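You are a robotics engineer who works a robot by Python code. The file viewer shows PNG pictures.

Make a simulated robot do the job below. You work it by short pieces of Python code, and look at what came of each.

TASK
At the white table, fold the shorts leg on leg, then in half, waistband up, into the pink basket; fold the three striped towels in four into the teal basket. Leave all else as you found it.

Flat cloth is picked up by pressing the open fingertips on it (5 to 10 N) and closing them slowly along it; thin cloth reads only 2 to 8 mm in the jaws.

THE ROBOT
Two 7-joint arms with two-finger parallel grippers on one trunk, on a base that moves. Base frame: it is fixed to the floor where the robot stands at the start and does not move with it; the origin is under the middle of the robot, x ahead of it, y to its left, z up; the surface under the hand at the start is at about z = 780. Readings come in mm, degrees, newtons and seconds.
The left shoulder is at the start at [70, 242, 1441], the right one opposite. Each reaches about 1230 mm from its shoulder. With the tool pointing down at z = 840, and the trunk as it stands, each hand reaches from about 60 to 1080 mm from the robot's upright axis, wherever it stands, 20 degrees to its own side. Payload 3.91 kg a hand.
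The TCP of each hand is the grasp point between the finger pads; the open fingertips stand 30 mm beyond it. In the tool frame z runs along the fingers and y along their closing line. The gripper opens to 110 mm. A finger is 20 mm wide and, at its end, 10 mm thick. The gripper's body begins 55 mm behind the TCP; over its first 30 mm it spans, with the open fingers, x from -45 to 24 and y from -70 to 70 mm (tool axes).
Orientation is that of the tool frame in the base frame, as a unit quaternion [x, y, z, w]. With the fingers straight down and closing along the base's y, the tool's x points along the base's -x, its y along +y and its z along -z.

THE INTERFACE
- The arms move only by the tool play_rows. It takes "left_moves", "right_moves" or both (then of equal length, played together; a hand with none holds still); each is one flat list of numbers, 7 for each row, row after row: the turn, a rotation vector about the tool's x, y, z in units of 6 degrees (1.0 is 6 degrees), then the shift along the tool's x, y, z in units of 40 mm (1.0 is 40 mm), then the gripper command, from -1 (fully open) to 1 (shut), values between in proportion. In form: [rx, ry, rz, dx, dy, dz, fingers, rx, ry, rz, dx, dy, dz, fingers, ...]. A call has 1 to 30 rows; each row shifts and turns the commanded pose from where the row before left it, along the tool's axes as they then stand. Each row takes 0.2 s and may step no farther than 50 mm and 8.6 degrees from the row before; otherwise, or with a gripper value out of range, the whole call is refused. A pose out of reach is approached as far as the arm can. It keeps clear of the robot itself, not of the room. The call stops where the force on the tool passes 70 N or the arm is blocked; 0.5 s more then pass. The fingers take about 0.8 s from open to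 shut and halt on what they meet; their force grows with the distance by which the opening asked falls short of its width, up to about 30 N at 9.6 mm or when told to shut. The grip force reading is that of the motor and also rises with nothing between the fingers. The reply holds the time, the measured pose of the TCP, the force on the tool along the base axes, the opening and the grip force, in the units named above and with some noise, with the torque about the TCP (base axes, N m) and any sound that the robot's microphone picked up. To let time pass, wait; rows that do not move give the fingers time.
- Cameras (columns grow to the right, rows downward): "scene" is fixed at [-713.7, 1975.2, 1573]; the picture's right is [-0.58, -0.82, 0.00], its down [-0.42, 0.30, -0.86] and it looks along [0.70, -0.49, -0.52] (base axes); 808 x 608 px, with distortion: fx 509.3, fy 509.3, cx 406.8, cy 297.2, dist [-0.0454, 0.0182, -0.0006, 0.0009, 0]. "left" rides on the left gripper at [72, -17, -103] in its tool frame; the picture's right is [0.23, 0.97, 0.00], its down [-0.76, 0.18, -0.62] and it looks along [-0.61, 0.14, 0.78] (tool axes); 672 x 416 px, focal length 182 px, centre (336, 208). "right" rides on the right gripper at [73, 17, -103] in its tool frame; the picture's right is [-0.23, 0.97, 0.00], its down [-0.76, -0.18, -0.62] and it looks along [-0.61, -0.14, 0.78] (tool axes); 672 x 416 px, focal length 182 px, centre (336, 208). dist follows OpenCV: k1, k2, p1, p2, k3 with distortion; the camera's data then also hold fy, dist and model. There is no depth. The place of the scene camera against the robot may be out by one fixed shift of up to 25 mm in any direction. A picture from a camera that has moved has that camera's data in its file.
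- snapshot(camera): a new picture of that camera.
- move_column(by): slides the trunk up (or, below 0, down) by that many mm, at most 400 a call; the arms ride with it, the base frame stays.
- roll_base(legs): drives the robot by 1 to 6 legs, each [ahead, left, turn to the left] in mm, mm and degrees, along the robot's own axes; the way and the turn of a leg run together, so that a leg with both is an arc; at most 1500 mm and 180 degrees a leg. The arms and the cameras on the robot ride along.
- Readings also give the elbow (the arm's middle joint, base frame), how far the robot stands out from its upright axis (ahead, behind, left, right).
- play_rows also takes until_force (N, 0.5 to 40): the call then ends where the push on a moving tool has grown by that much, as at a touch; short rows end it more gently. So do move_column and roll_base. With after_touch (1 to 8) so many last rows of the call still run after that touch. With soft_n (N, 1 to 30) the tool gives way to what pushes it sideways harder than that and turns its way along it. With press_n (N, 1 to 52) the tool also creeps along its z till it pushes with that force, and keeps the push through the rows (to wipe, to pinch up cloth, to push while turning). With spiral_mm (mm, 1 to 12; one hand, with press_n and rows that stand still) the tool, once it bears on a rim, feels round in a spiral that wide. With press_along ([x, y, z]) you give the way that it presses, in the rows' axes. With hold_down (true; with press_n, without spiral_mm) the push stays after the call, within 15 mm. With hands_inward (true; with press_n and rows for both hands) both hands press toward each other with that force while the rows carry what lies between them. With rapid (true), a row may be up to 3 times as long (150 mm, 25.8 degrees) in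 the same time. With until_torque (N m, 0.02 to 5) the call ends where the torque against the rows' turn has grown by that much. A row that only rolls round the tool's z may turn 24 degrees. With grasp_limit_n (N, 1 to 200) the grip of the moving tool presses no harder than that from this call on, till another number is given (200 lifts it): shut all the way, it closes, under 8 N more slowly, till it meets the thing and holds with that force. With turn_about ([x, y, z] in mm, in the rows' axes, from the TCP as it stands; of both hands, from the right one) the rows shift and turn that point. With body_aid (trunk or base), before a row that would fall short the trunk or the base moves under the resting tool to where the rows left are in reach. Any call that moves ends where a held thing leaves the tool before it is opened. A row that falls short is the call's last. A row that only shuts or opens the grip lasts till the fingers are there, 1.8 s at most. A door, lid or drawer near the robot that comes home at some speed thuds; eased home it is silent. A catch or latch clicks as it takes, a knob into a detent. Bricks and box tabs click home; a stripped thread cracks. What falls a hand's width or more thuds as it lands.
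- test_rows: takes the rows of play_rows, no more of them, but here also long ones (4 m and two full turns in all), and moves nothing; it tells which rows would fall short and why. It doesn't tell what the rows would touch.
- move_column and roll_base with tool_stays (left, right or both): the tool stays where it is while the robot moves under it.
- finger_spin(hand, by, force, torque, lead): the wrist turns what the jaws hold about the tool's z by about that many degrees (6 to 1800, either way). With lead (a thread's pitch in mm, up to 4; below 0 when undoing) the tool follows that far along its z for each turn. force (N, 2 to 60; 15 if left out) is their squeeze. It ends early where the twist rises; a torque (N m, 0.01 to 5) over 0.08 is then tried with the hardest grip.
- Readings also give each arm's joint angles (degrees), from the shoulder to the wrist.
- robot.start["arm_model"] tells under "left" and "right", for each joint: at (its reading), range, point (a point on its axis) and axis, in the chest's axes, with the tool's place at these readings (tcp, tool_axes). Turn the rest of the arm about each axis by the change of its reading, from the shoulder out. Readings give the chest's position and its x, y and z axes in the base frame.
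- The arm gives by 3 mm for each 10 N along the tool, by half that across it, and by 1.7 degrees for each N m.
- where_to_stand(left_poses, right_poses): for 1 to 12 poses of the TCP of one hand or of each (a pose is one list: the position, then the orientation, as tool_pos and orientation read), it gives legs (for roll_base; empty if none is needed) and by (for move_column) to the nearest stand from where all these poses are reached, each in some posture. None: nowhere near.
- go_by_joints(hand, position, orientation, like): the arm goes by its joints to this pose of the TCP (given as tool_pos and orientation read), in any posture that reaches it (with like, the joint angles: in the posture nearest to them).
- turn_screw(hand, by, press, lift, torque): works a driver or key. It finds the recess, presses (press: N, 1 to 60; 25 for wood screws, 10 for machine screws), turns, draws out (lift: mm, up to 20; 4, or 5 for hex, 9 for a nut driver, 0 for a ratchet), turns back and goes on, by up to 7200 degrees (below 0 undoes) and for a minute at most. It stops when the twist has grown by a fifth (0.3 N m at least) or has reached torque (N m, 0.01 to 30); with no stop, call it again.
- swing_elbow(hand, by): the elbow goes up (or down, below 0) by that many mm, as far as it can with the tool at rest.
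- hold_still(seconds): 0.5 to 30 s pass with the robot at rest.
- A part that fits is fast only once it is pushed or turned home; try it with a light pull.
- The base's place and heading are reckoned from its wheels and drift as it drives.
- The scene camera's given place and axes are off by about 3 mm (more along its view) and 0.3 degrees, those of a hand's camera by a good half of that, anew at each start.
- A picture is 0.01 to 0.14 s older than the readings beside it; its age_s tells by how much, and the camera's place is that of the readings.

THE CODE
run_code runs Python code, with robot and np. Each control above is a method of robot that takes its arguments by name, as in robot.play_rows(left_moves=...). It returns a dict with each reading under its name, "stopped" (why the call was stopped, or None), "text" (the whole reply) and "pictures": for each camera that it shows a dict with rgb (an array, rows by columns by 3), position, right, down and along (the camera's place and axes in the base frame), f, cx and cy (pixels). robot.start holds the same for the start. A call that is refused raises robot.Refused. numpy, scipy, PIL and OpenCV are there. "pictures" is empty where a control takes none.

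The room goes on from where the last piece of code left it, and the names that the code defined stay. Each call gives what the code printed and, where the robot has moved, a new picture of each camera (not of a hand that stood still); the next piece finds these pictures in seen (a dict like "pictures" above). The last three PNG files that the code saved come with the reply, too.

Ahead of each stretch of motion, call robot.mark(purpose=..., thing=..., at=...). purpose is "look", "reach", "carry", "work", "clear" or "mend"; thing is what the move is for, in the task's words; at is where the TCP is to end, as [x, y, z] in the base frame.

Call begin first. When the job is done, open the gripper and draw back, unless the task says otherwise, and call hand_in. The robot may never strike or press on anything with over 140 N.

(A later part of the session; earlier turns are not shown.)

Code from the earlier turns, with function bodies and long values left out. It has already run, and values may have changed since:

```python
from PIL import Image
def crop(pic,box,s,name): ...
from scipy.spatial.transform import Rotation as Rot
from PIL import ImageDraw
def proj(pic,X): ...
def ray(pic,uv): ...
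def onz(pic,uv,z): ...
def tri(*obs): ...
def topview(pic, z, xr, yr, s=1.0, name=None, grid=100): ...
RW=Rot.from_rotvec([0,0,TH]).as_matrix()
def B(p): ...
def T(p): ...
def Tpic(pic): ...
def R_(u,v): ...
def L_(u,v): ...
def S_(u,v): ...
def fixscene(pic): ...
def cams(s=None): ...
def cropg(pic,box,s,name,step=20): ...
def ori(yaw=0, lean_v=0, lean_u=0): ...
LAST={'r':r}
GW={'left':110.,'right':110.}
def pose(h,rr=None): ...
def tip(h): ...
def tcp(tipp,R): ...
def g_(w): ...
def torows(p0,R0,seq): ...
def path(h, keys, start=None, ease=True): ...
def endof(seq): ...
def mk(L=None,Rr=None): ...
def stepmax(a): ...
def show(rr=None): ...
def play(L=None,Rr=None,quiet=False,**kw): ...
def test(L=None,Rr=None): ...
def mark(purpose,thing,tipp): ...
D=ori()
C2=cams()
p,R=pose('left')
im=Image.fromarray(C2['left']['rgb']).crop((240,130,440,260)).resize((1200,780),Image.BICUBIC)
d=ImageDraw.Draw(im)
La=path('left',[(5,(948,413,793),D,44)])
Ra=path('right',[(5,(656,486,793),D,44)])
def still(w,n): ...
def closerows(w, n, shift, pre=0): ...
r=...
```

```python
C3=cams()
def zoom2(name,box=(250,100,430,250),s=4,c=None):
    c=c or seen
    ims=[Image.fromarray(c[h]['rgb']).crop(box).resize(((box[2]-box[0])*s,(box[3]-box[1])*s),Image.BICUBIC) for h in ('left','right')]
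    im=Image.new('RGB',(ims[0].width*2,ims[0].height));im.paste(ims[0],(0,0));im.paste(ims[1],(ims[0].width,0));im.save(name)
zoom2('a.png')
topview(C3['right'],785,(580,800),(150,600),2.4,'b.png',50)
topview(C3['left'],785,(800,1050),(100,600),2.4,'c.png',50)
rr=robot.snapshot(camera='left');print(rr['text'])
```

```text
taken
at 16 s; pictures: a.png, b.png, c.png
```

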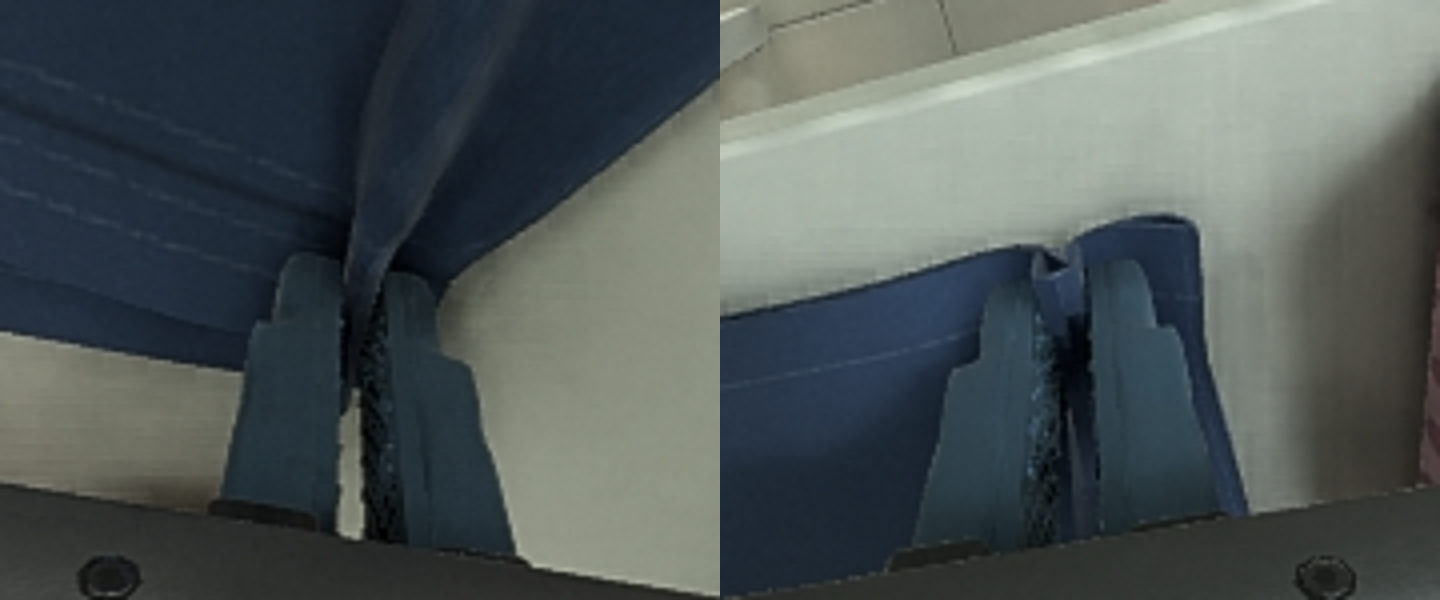

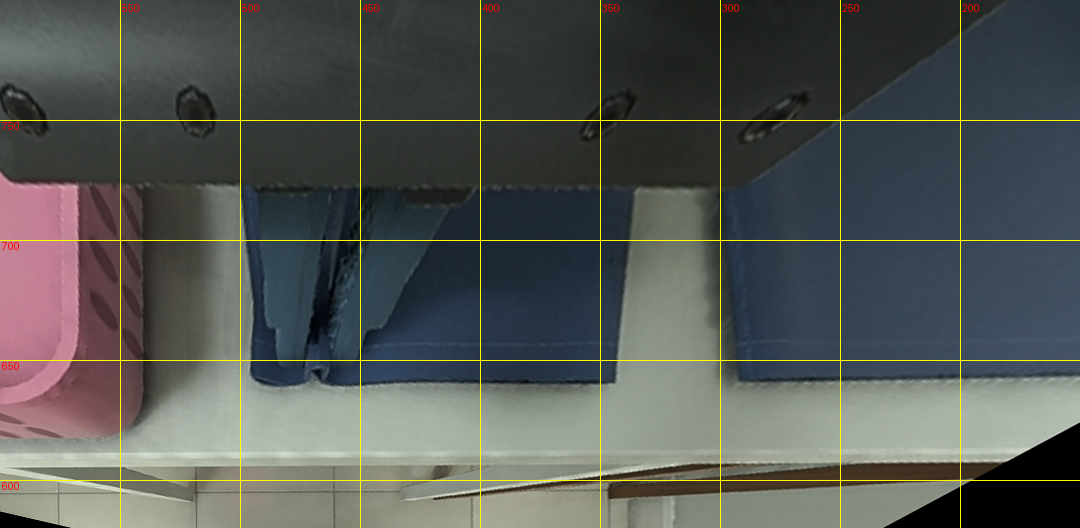

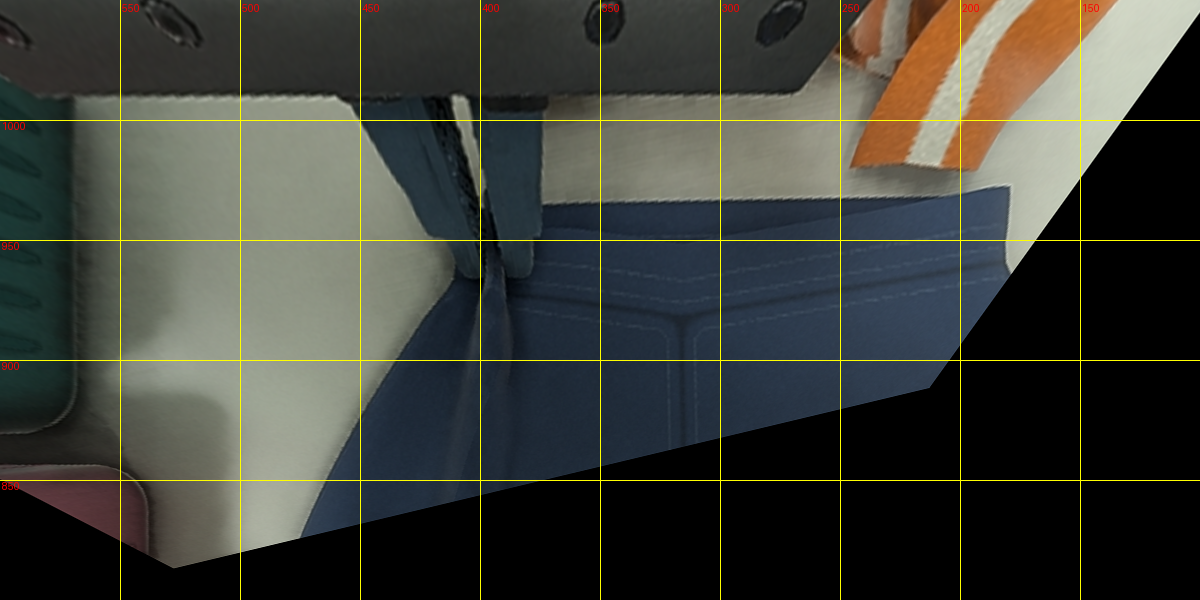

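```python
def arc(u,vc,r,z0,a0,a1,n,lean0,lean1,k=0.85,zend=0,w=0):
    out=[]
    for i in range(1,n+1):
        s=i/n; s=0.5*s+0.5*(0.5-0.5*np.cos(np.pi*s))
        a=np.radians(a0+(a1-a0)*s)
        R=ori(lean_v=lean0+(lean1-lean0)*s)
        p=np.array([u,vc+r*np.cos(a),z0+k*r*np.sin(a)+zend*(a/np.pi)])
        out.append((tcp(p,R),R,w))
    return out
La=arc(948,316,77,783,0,115,10,0,-20,k=0.9,zend=16)
Ra=arc(657,318,149,783,0,115,10,0,-20,k=0.85,zend=16)
stepmax(mk(La,Ra))
mark('work','shorts',endof(Ra)[0])
r=play(La,Ra)
```

```text
left_moves 10 rows; max step 20.9 mm 2.5 deg
right_moves 10 rows; max step 38.6 mm 2.5 deg
t 19.4 stopped: None
left tip [947.4 282.3 853.4] z [-0.    0.34 -0.94] y [-0.    0.94  0.34] F [-0.9 -0.2  0.2] w 6.5 gf 4.2 elbow [ 783.  644. 1267.] j [  72.    4. -108.   75.   71.  -86.   76.]
right tip [655.4 254.1 906.1] z [-0.01  0.34 -0.94] y [0.   0.94 0.34] F [ 0.7 -0.2  0.5] w 8.8 gf 23.9 elbow [ 563. -287. 1269.] j [  60.   57. -102.  132. -126.   56.  -98.]
["left joints allow a turn about the tool's z of: [240.0, -100.0]", "right joints allow a turn about the tool's z of: [330.0, -100.0]", 'trunk travel left (down, up): [-886.0, 54.0]']
at 19 s; pictures: scene, right, left
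```

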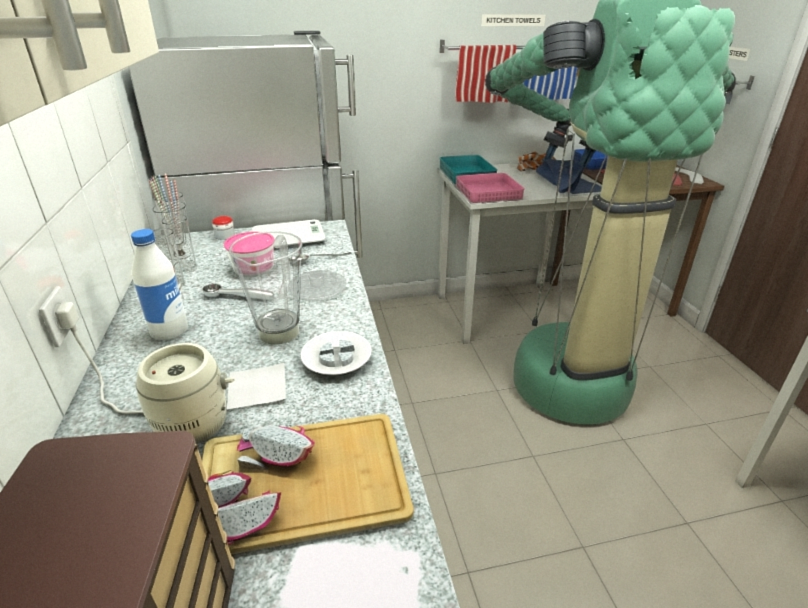

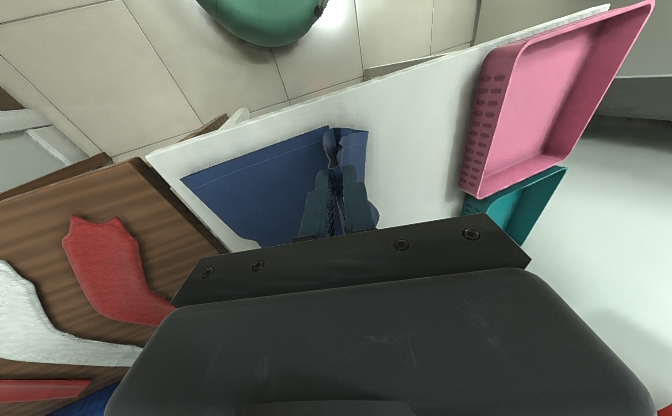

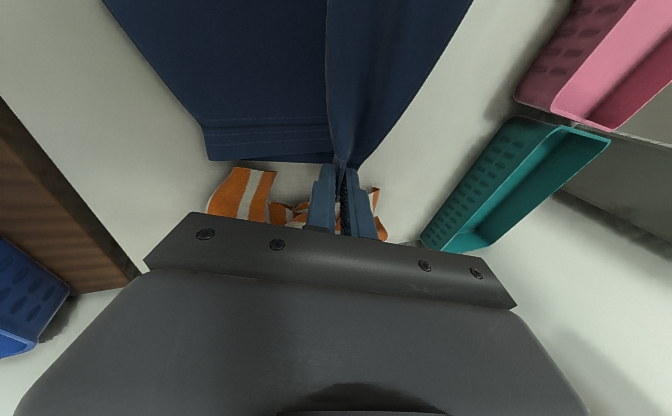

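```python
C4=cams()
crop(seen['scene'],(500,110,640,220),8,'a.png')
topview(C4['right'],785,(580,850),(50,500),2.4,'b.png',50)
topview(C4['left'],785,(750,1050),(50,500),2.4,'c.png',50)
```

```text
at 19 s; pictures: a.png, b.png, c.png
```

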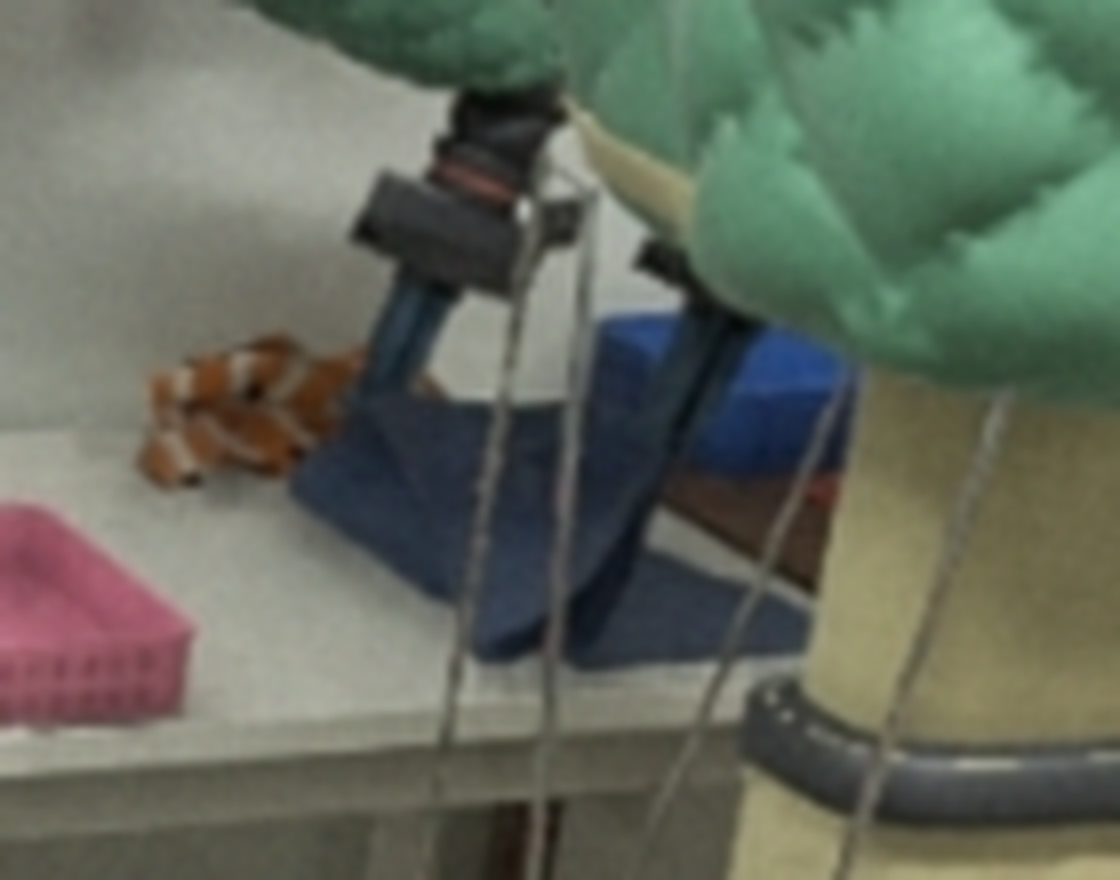

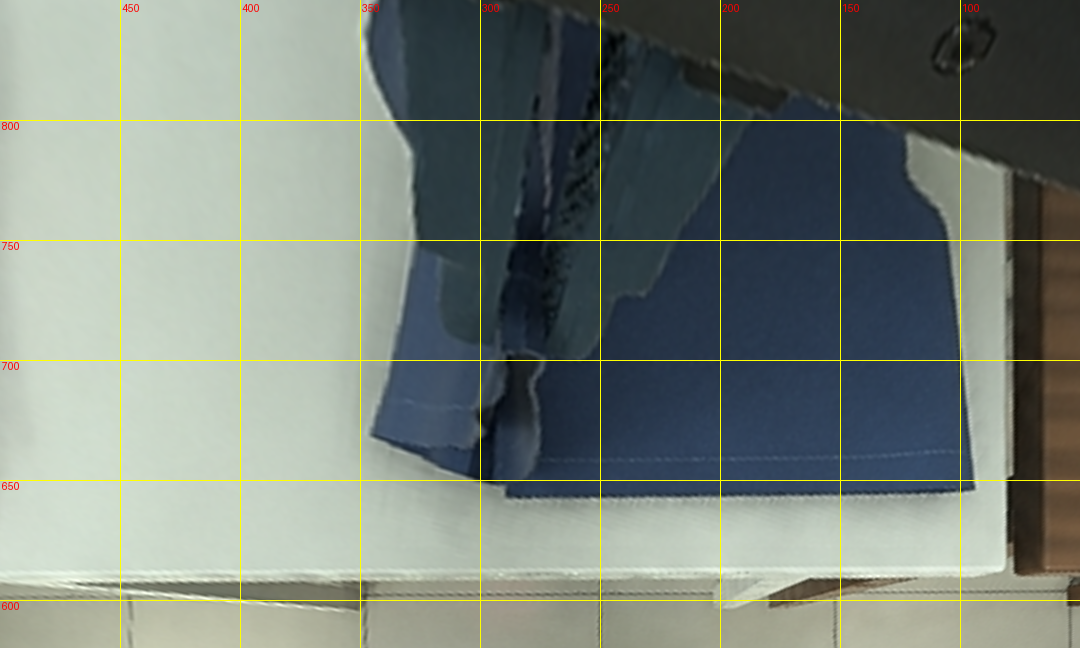

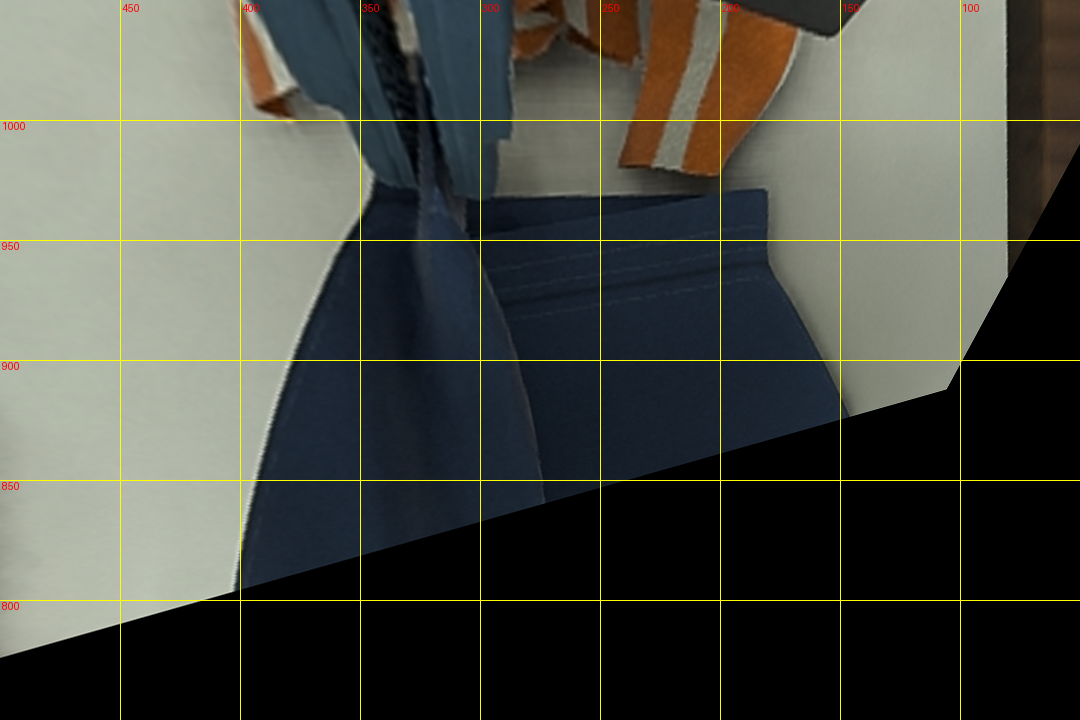

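```python
R35=ori(lean_v=-35)
La=path('left',[(3,(948,258,836),ori(lean_v=-28),0),(7,(948,240,806),R35,0)])
Ra=path('right',[(3,(658,205,866),ori(lean_v=-28),0),(7,(659,171,806),R35,0)])
mark('work','shorts',endof(Ra)[0])
r=play(La,Ra)
C5=None
a=robot.snapshot(camera='left')['pictures']['left'];b=robot.snapshot(camera='right')['pictures']['right']
zoom2('a.png',(200,60,460,260),3,{'left':a,'right':b})
La=path('left',[(3,(948,240,809),R35,26),(6,(948,215,832),R35,40),(11,(940,205,900),ori(lean_v=-10),50)])
Ra=path('right',[(3,(659,171,809),R35,26),(6,(659,146,832),R35,40),(11,(690,140,900),ori(lean_v=-10),50)])
mark('clear','shorts',endof(Ra)[0])
r=play(La,Ra)
```

```text
t 21.5 stopped: None
left tip [948.3 240.8 805.9] z [ 0.01  0.57 -0.82] y [0.01 0.82 0.57] F [-1.1 -0.1  0.4] w 6.5 gf 4.5 elbow [ 760.  520. 1236.] j [  69.   -9. -114.   57.   71.  -94.   73.]
right tip [660.3 170.8 805.9] z [ 0.01  0.58 -0.82] y [-0.    0.82  0.58] F [0.1 0.2 0.8] w 8.8 gf 23.5 elbow [ 492. -329. 1279.] j [  54.   65. -107.  119. -110.   26. -127.]
["left joints allow a turn about the tool's z of: [240.0, -100.0]", "right joints allow a turn about the tool's z of: [310.0, -80.0]", 'trunk travel left (down, up): [-886.0, 54.0]']
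t 24.2 stopped: None
left tip [940.1 204.6 900.5] z [-0.    0.17 -0.98] y [0.   0.98 0.17] F [-0.3  0.1  0.7] w 51.0 gf 0.2 elbow [ 786.  626. 1275.] j [  73.    3. -102.   76.   73.  -83.   77.]
right tip [689.4 141.1 900.5] z [ 0.    0.17 -0.99] y [0.   0.99 0.17] F [-0.2  0.   0.3] w 51.0 gf 0.0 elbow [ 526. -325. 1322.] j [  65.   64. -106.  130. -122.   60. -106.]
["left joints allow a turn about the tool's z of: [250.0, -100.0]", "right joints allow a turn about the tool's z of: [290.0, -80.0]", 'trunk travel left (down, up): [-886.0, 54.0]']
at 24 s; pictures: scene, right, left, a.png
```

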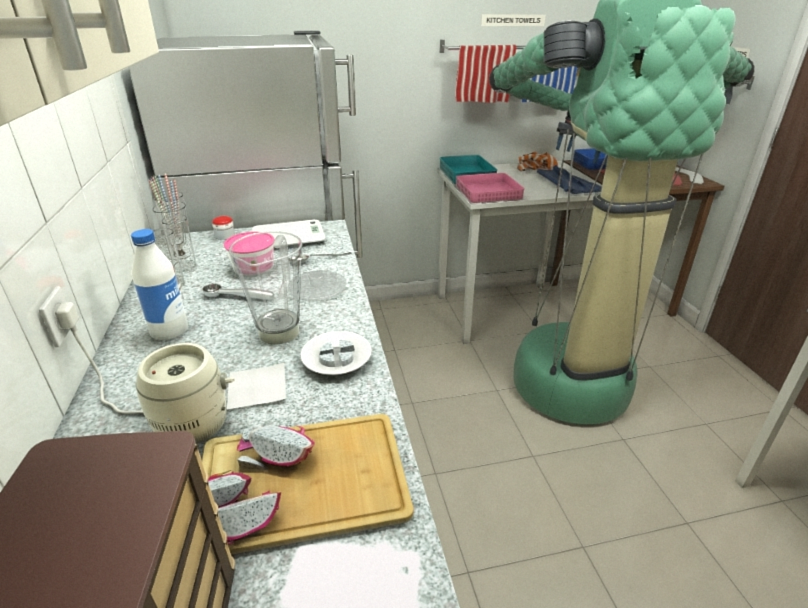

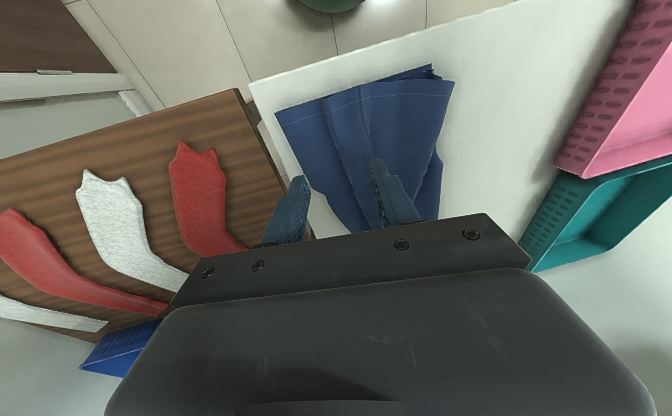

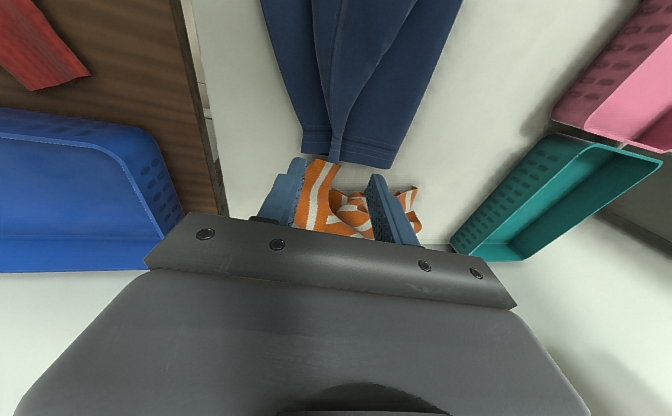

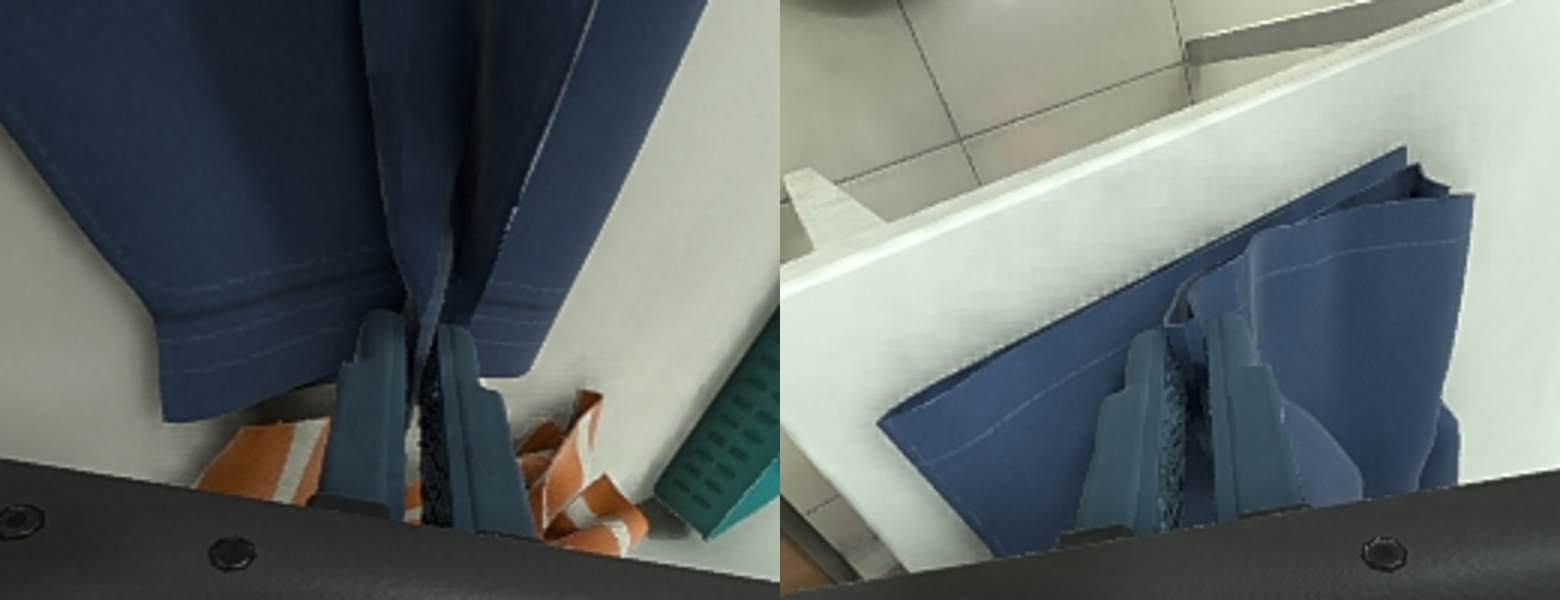

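```python
C5=cams()
topview(C5['right'],792,(580,950),(50,400),2.8,'a.png',50)
topview(C5['left'],795,(750,1050),(50,400),2.8,'b.png',50)
ims=[Image.fromarray(seen['right']['rgb']).crop((260,50,470,240)).resize((840,760),Image.BICUBIC),Image.fromarray(seen['left']['rgb']).crop((250,0,470,190)).resize((880,760),Image.BICUBIC)]
im=Image.new('RGB',(1720,760));im.paste(ims[0],(0,0));im.paste(ims[1],(840,0));im.point(lambda x:int(255*(x/255)**0.7)).save('c.png')
```

```text
at 24 s; pictures: a.png, b.png, c.png
```

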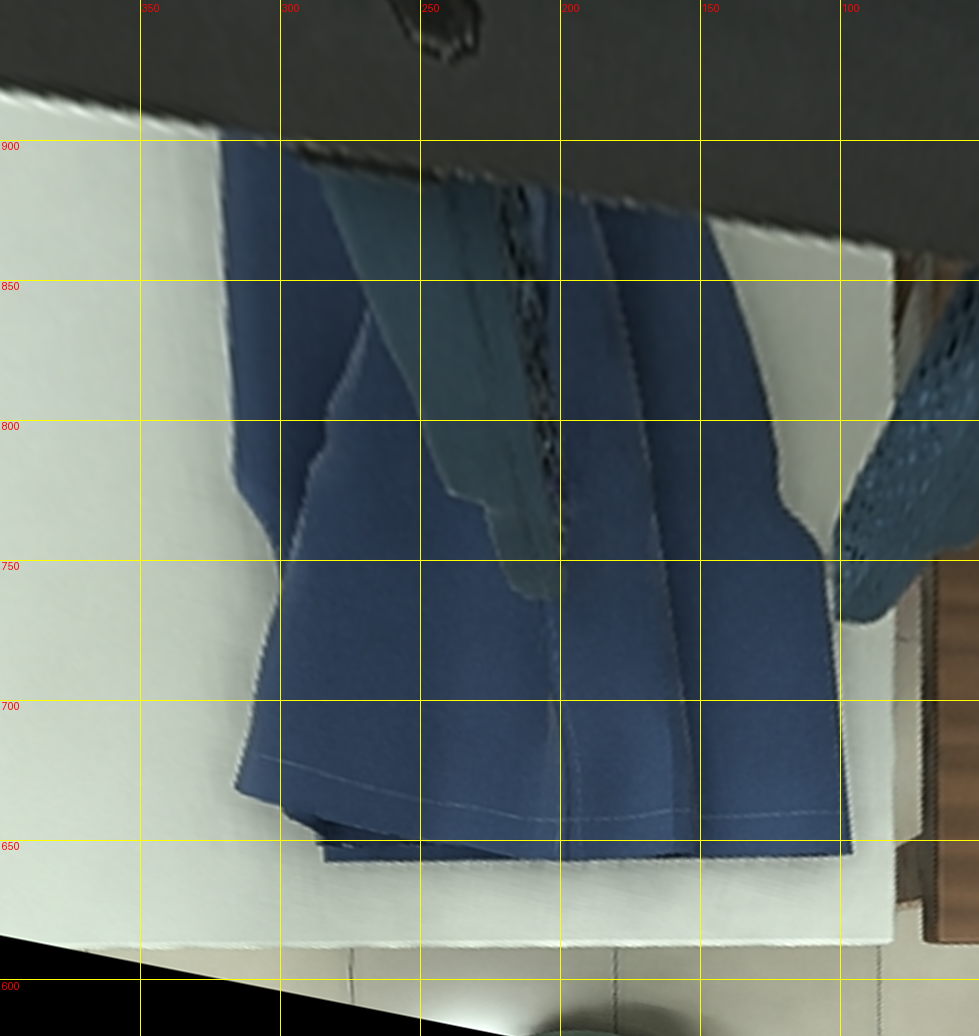

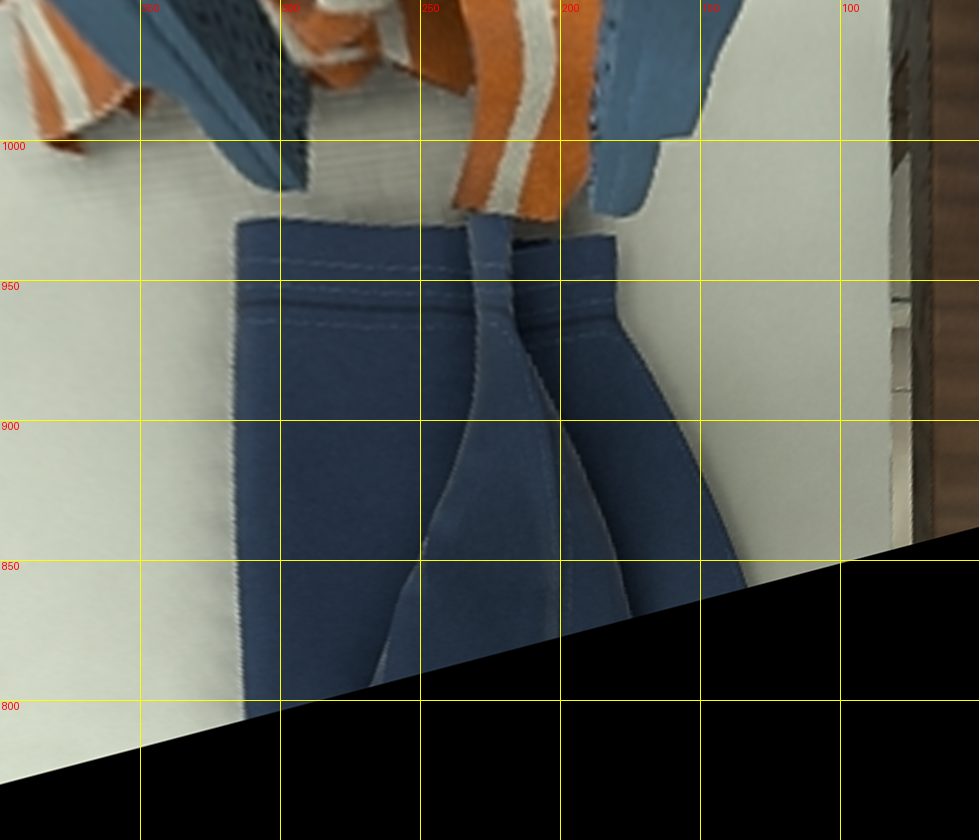

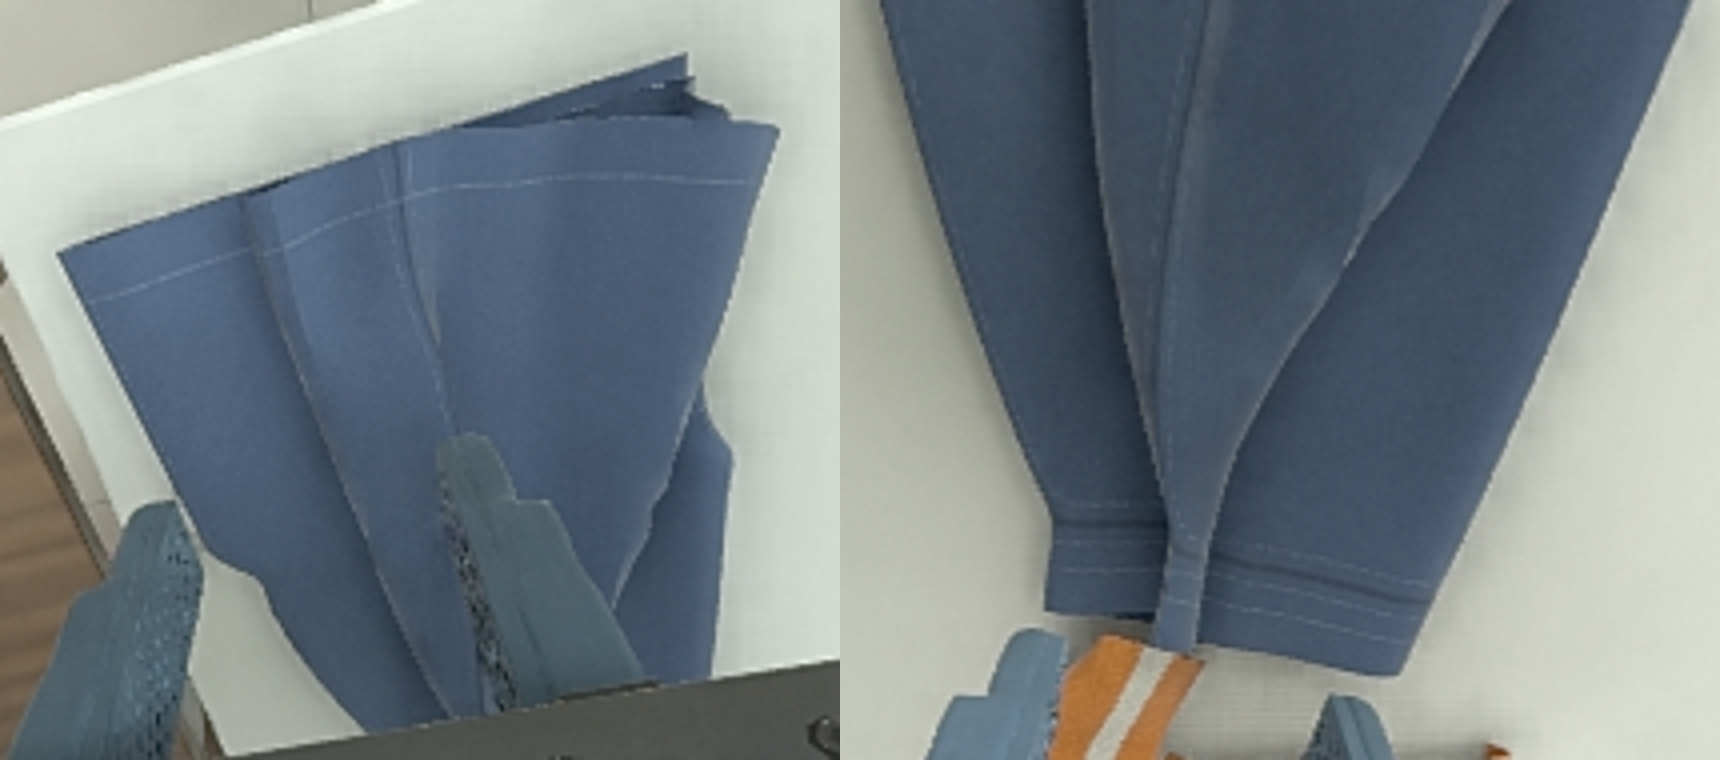

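```python
def gz(pic,box,s,g=0.55):
    im=Image.fromarray(pic['rgb']).crop(box);im=im.resize((im.width*s,im.height*s),Image.LANCZOS)
    return im.point(lambda x:int(255*(x/255)**g))
def side(ims,name):
    W=sum(i.width for i in ims);H=max(i.height for i in ims);im=Image.new('RGB',(W,H));x=0
    for i in ims: im.paste(i,(x,0));x+=i.width
    im.save(name)
side([gz(C3['right'],(300,135,390,215),9),gz(C4['right'],(300,115,390,195),9)],'a.png')
side([gz(b,(300,85,440,245),6),gz(a,(290,60,400,220),6)],'b.png')
sc=[robot.snapshot(camera='scene')['pictures']['scene'] for i in range(6)]
av=dict(sc[0]);av['rgb']=np.mean([s['rgb'] for s in sc],0).astype(np.uint8)
gz(av,(510,145,620,210),12,0.7).save('c.png')
```

```text
at 24 s; pictures: a.png, b.png, c.png
```

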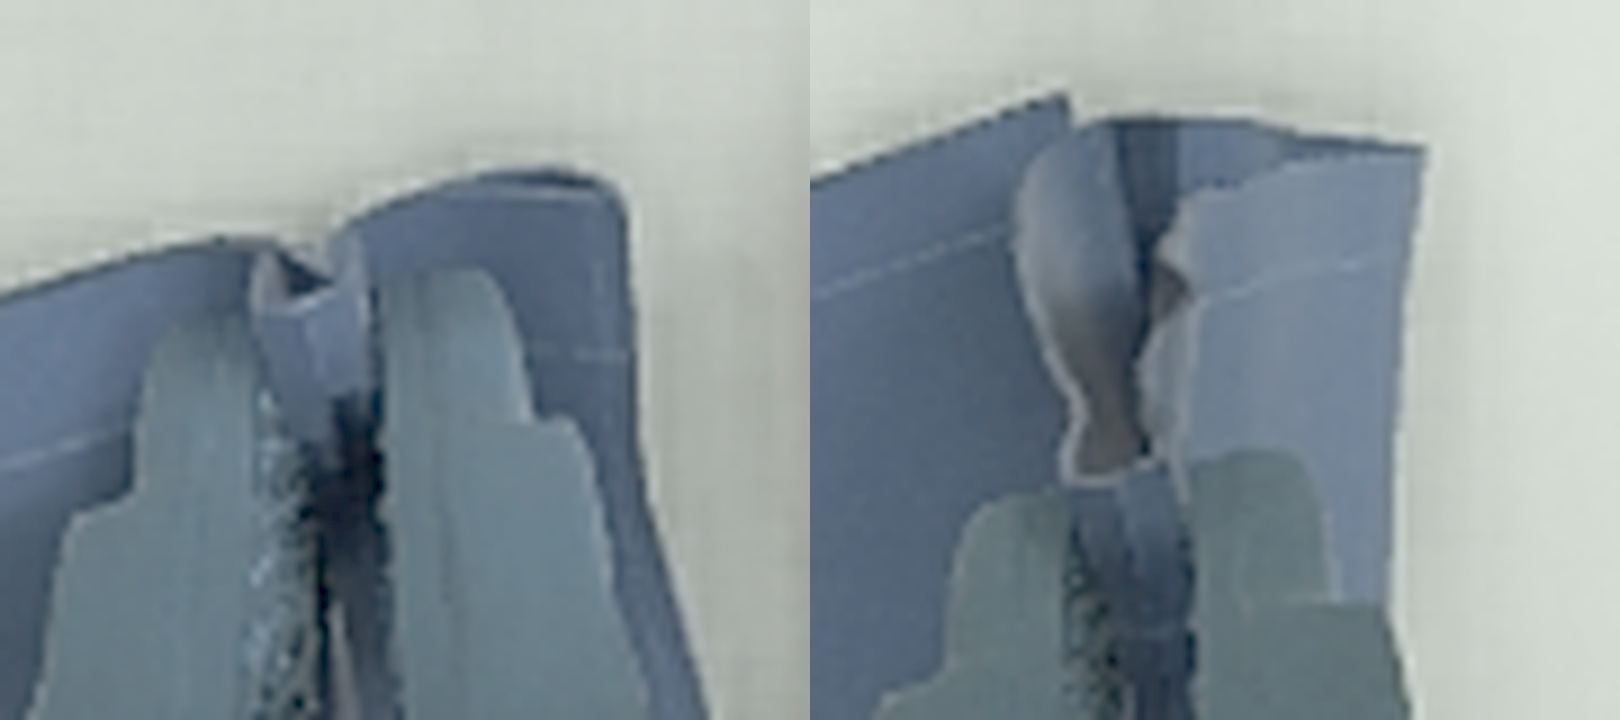

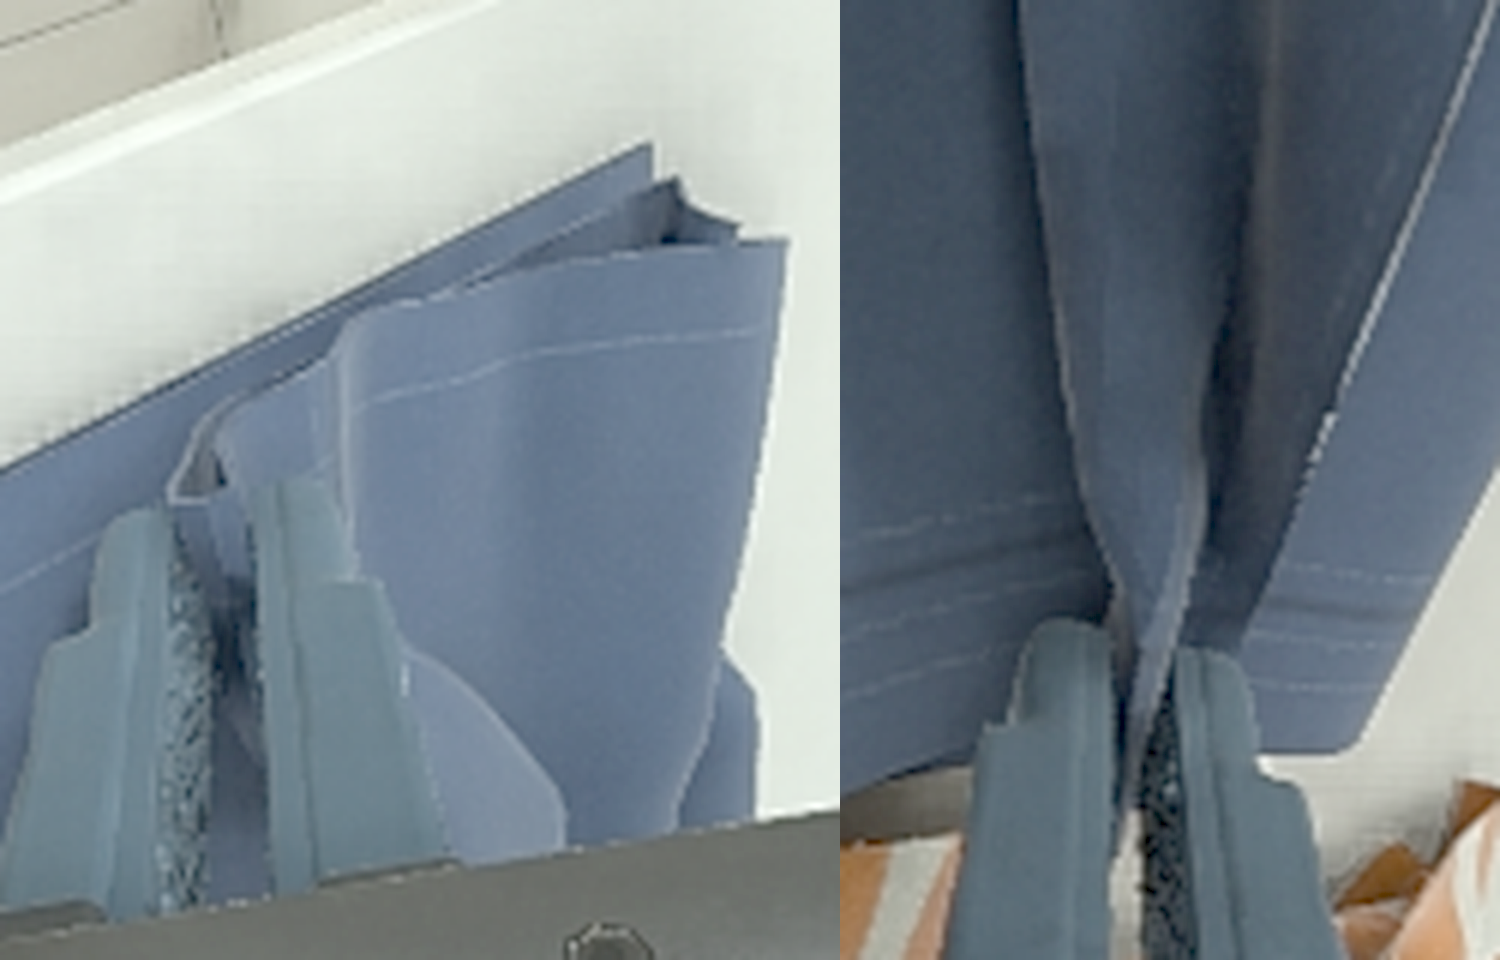

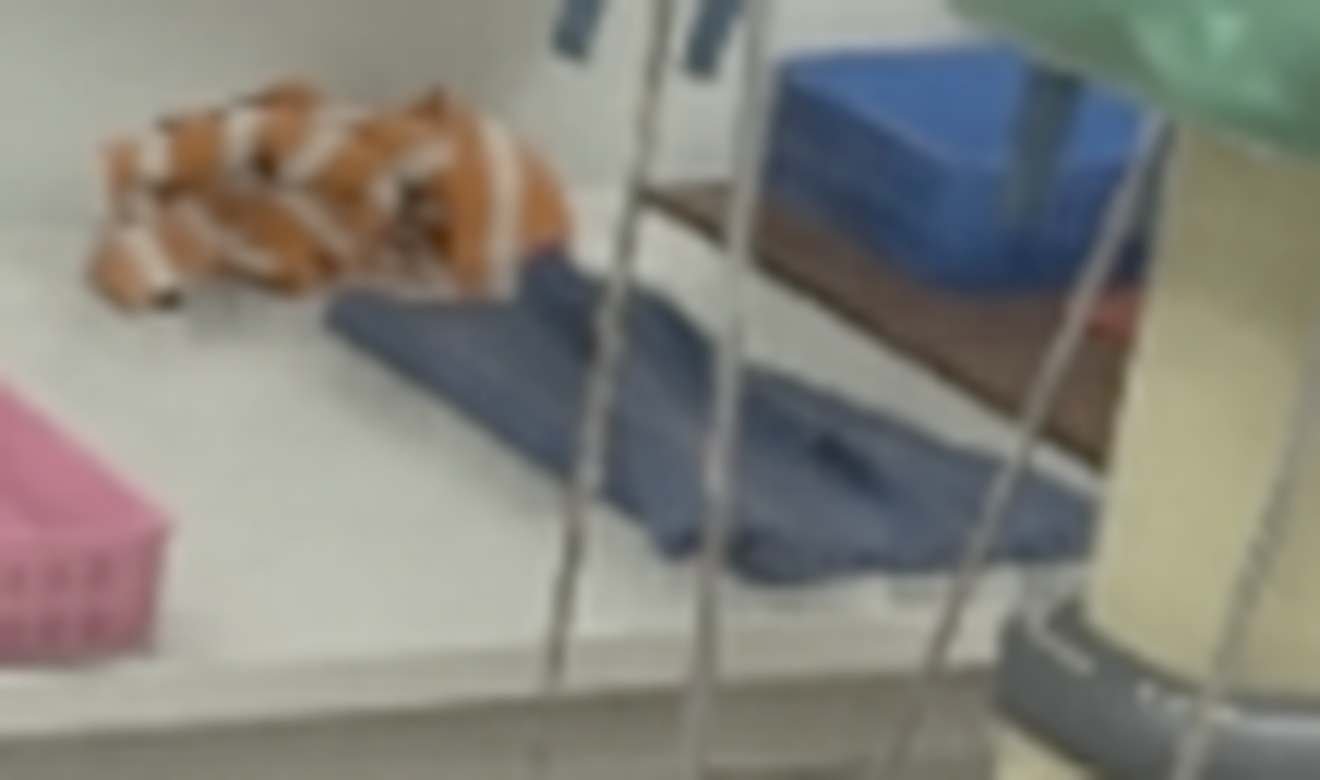

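```python
AM=robot.start['arm_model']
def chest(rr=None):
    rr=rr or LAST['r'];return np.array(rr['chest position']),np.array(rr['chest axes']).T
def fk(h,q,allp=False,ch=None):
    m=AM[h];Rm=np.eye(3);t=np.zeros(3);ptsj=[];axs=[]
    for i in range(7):
        p=np.array(m['point'][i]);ax=np.array(m['axis'][i]);ax=ax/np.linalg.norm(ax)
        ptsj.append(Rm@p+t);axs.append(Rm@ax)
        Ri=Rot.from_rotvec(ax*np.radians(q[i]-m['at'][i])).as_matrix()
        t=Rm@(p-Ri@p)+t;Rm=Rm@Ri
    cp,cR=ch or chest()
    A=RW.T@cR;o=RW.T@cp
    P_=A@(Rm@np.array(m['tcp'])+t)+o;R_m=A@Rm@np.array(m['tool_axes']).T
    if allp: return P_,R_m,np.array(ptsj)@A.T+o,np.array(axs)@A.T
    return P_,R_m
for h in ('left','right'):
    P_,R_m,pj,_=fk(h,LAST['r'][h+'_joint angles'],True);print(h,P_.round(1),pose(h)[0].round(1),(Rot.from_matrix(R_m).inv()*pose(h)[1]).magnitude()*57.3,pj.round())
def K(lst): return [(tcp(p,R),R,w) for p,R,w in lst]
YL=ori(yaw=-90);YR=ori(yaw=90)
print('sweep')
test(K([((910,262,840),YL,70),((910,262,797),YL,70),((910,165,797),YL,70)]),K([((715,222,830),YR,100),((715,222,791),YR,100),((715,115,791),YR,100)]))
for tilt in (60,75,90):
    print('edge grip, lean',tilt)
    HL=ori(yaw=-90,lean_u=-tilt);HR=ori(yaw=90,lean_u=-tilt)
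    test(K([((900,300,900),YL,70),((620,290,880),ori(yaw=-90,lean_u=-40),70),((560,270,790),HL,70),((603,270,785),HL,70)]),K([((715,120,880),YR,100),((620,110,880),ori(yaw=90,lean_u=-40),70),((560,120,790),HR,70),((603,120,785),HR,70)]))
```

```text
left [932.3 200.2 937.9] [940.2 199.4 930. ] 0.5878375770570464 [[ 272.  536. 1442.]
 [ 270.  622. 1443.]
 [ 425.  633. 1395.]
 [ 786.  622. 1277.]
 [ 856.  484. 1222.]
 [ 931.  167. 1125.]
 [ 932.  177. 1071.]]
right [680.6 136.5 935.2] [689.3 136.  930.1] 0.5590615553345354 [[ 278.  224. 1441.]
 [ 279.  137. 1441.]
 [ 346.   -8. 1411.]
 [ 526. -330. 1319.]
 [ 593. -201. 1243.]
 [ 678.  104. 1122.]
 [ 679.  114. 1068.]]
sweep
left_moves 3 rows; max step 97.0 mm 90.4 deg
right_moves 3 rows; max step 113.8 mm 90.5 deg
right hand would fall short: row 3 (row 3: joint 3, 7 at its end (1 is at the shoulder); short by 34.0 mm and 1.0 degrees; another posture of the arm reaches the last pose; with body_aid the robot looks for a place from which the rows are in reach)
edge grip, lean 60
left_moves 4 rows; max step 300.7 mm 90.4 deg
right_moves 4 rows; max step 118.9 mm 90.5 deg
right hand would fall short: row 1, 2, 3, 4 (row 1: joint 3, 7 at its end (1 is at the shoulder); short by 5.0 mm and 9.0 degrees; another posture of the arm reaches the last pose; with body_aid the robot looks for a place from which the rows are in reach)
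edge grip, lean 75
left_moves 4 rows; max step 300.7 mm 90.4 deg
right_moves 4 rows; max step 126.6 mm 90.5 deg
right hand would fall short: row 1, 2, 3, 4 (row 1: joint 3, 7 at its end (1 is at the shoulder); short by 5.0 mm and 9.0 degrees; another posture of the arm reaches the last pose; with body_aid the robot looks for a place from which the rows are in reach)
edge grip, lean 90
left_moves 4 rows; max step 300.7 mm 90.4 deg
right_moves 4 rows; max step 133.7 mm 90.5 deg
right hand would fall short: row 1, 2, 3, 4 (row 1: joint 3, 7 at its end (1 is at the shoulder); short by 5.0 mm and 9.0 degrees; another posture of the arm reaches the last pose; with body_aid the robot looks for a place from which the rows are in reach)
at 24 s; pictures: scene
```

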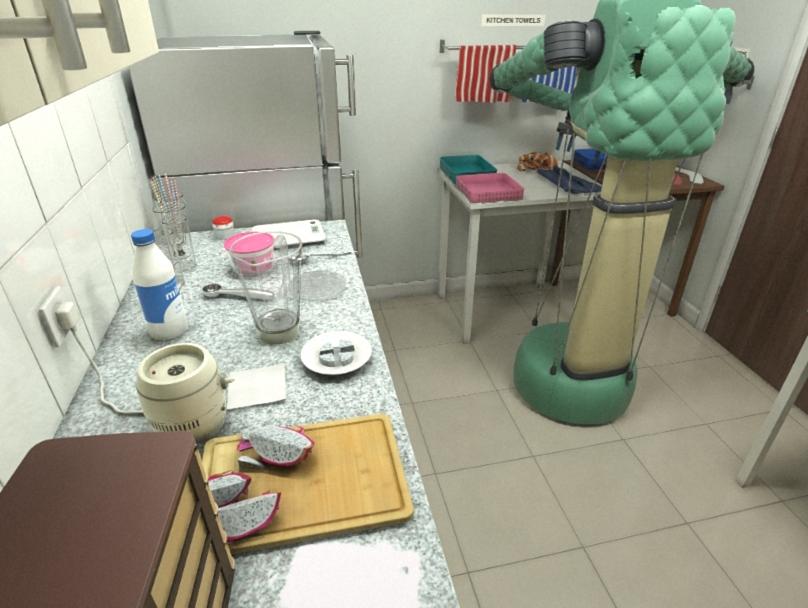

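```python
Y=ori(yaw=-90)
def hor(lean,yaw=0,base=-90): return Rot.from_rotvec([0,0,np.radians(yaw)])*ori(yaw=base,lean_u=-lean)
print('sweep')
test(K([((910,262,840),Y,70),((910,262,797),Y,70),((910,165,797),Y,70)]),K([((715,222,830),Y,100),((715,222,791),Y,100),((715,115,791),Y,100)]))
for tilt in (60,75,90):
  for yw in (0,15):
    print('edge grip, lean',tilt,yw)
    HL=hor(tilt,-yw);HR=hor(tilt,yw)
    test(K([((900,300,900),Y,70),((620,290,880),hor(40,-yw),70),((560,270,790),HL,70),((603,270,785),HL,70),((450,270,800),HL,70)]),K([((715,120,880),Y,100),((620,110,880),hor(40,yw),70),((560,120,790),HR,70),((603,120,785),HR,70),((450,120,800),HR,70)]))
```

```text
sweep
left_moves 3 rows; max step 97.0 mm 90.4 deg
right_moves 3 rows; max step 113.8 mm 90.4 deg
every row is in reach
edge grip, lean 60 0
left_moves 5 rows; max step 300.7 mm 90.4 deg
right_moves 5 rows; max step 153.7 mm 90.4 deg
right hand would fall short: row 2, 3, 4, 5 (row 2: joint 5 at its end (1 is at the shoulder); short by 46.0 mm and 16.0 degrees; another posture of the arm reaches the last pose; with body_aid the robot looks for a place from which the rows are in reach)
edge grip, lean 60 15
left_moves 5 rows; max step 299.9 mm 90.4 deg
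right_moves 5 rows; max step 153.7 mm 90.4 deg
right hand would fall short: row 2, 3, 4, 5 (row 2: joint 5 at its end (1 is at the shoulder); short by 43.0 mm and 16.0 degrees; another posture of the arm reaches the last pose; with body_aid the robot looks for a place from which the rows are in reach)
edge grip, lean 75 0
left_moves 5 rows; max step 300.7 mm 90.4 deg
right_moves 5 rows; max step 153.7 mm 90.4 deg
right hand would fall short: row 2, 3, 4, 5 (row 2: joint 5 at its end (1 is at the shoulder); short by 46.0 mm and 16.0 degrees; another posture of the arm reaches the last pose; with body_aid the robot looks for a place from which the rows are in reach)
edge grip, lean 75 15
left_moves 5 rows; max step 299.9 mm 90.4 deg
right_moves 5 rows; max step 153.7 mm 90.4 deg
right hand would fall short: row 2, 3, 4, 5 (row 2: joint 5 at its end (1 is at the shoulder); short by 43.0 mm and 16.0 degrees; another posture of the arm reaches the last pose; with body_aid the robot looks for a place from which the rows are in reach)
edge grip, lean 90 0
left_moves 5 rows; max step 300.7 mm 90.4 deg
right_moves 5 rows; max step 153.7 mm 90.4 deg
right hand would fall short: row 2, 3, 4, 5 (row 2: joint 5 at its end (1 is at the shoulder); short by 46.0 mm and 16.0 degrees; another posture of the arm reaches the last pose; with body_aid the robot looks for a place from which the rows are in reach)
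edge grip, lean 90 15
left_moves 5 rows; max step 299.9 mm 90.4 deg
right_moves 5 rows; max step 153.7 mm 90.4 deg
right hand would fall short: row 2, 3, 4, 5 (row 2: joint 5 at its end (1 is at the shoulder); short by 43.0 mm and 16.0 degrees; another posture of the arm reaches the last pose; with body_aid the robot looks for a place from which the rows are in reach)
at 24 s; pictures: scene
```

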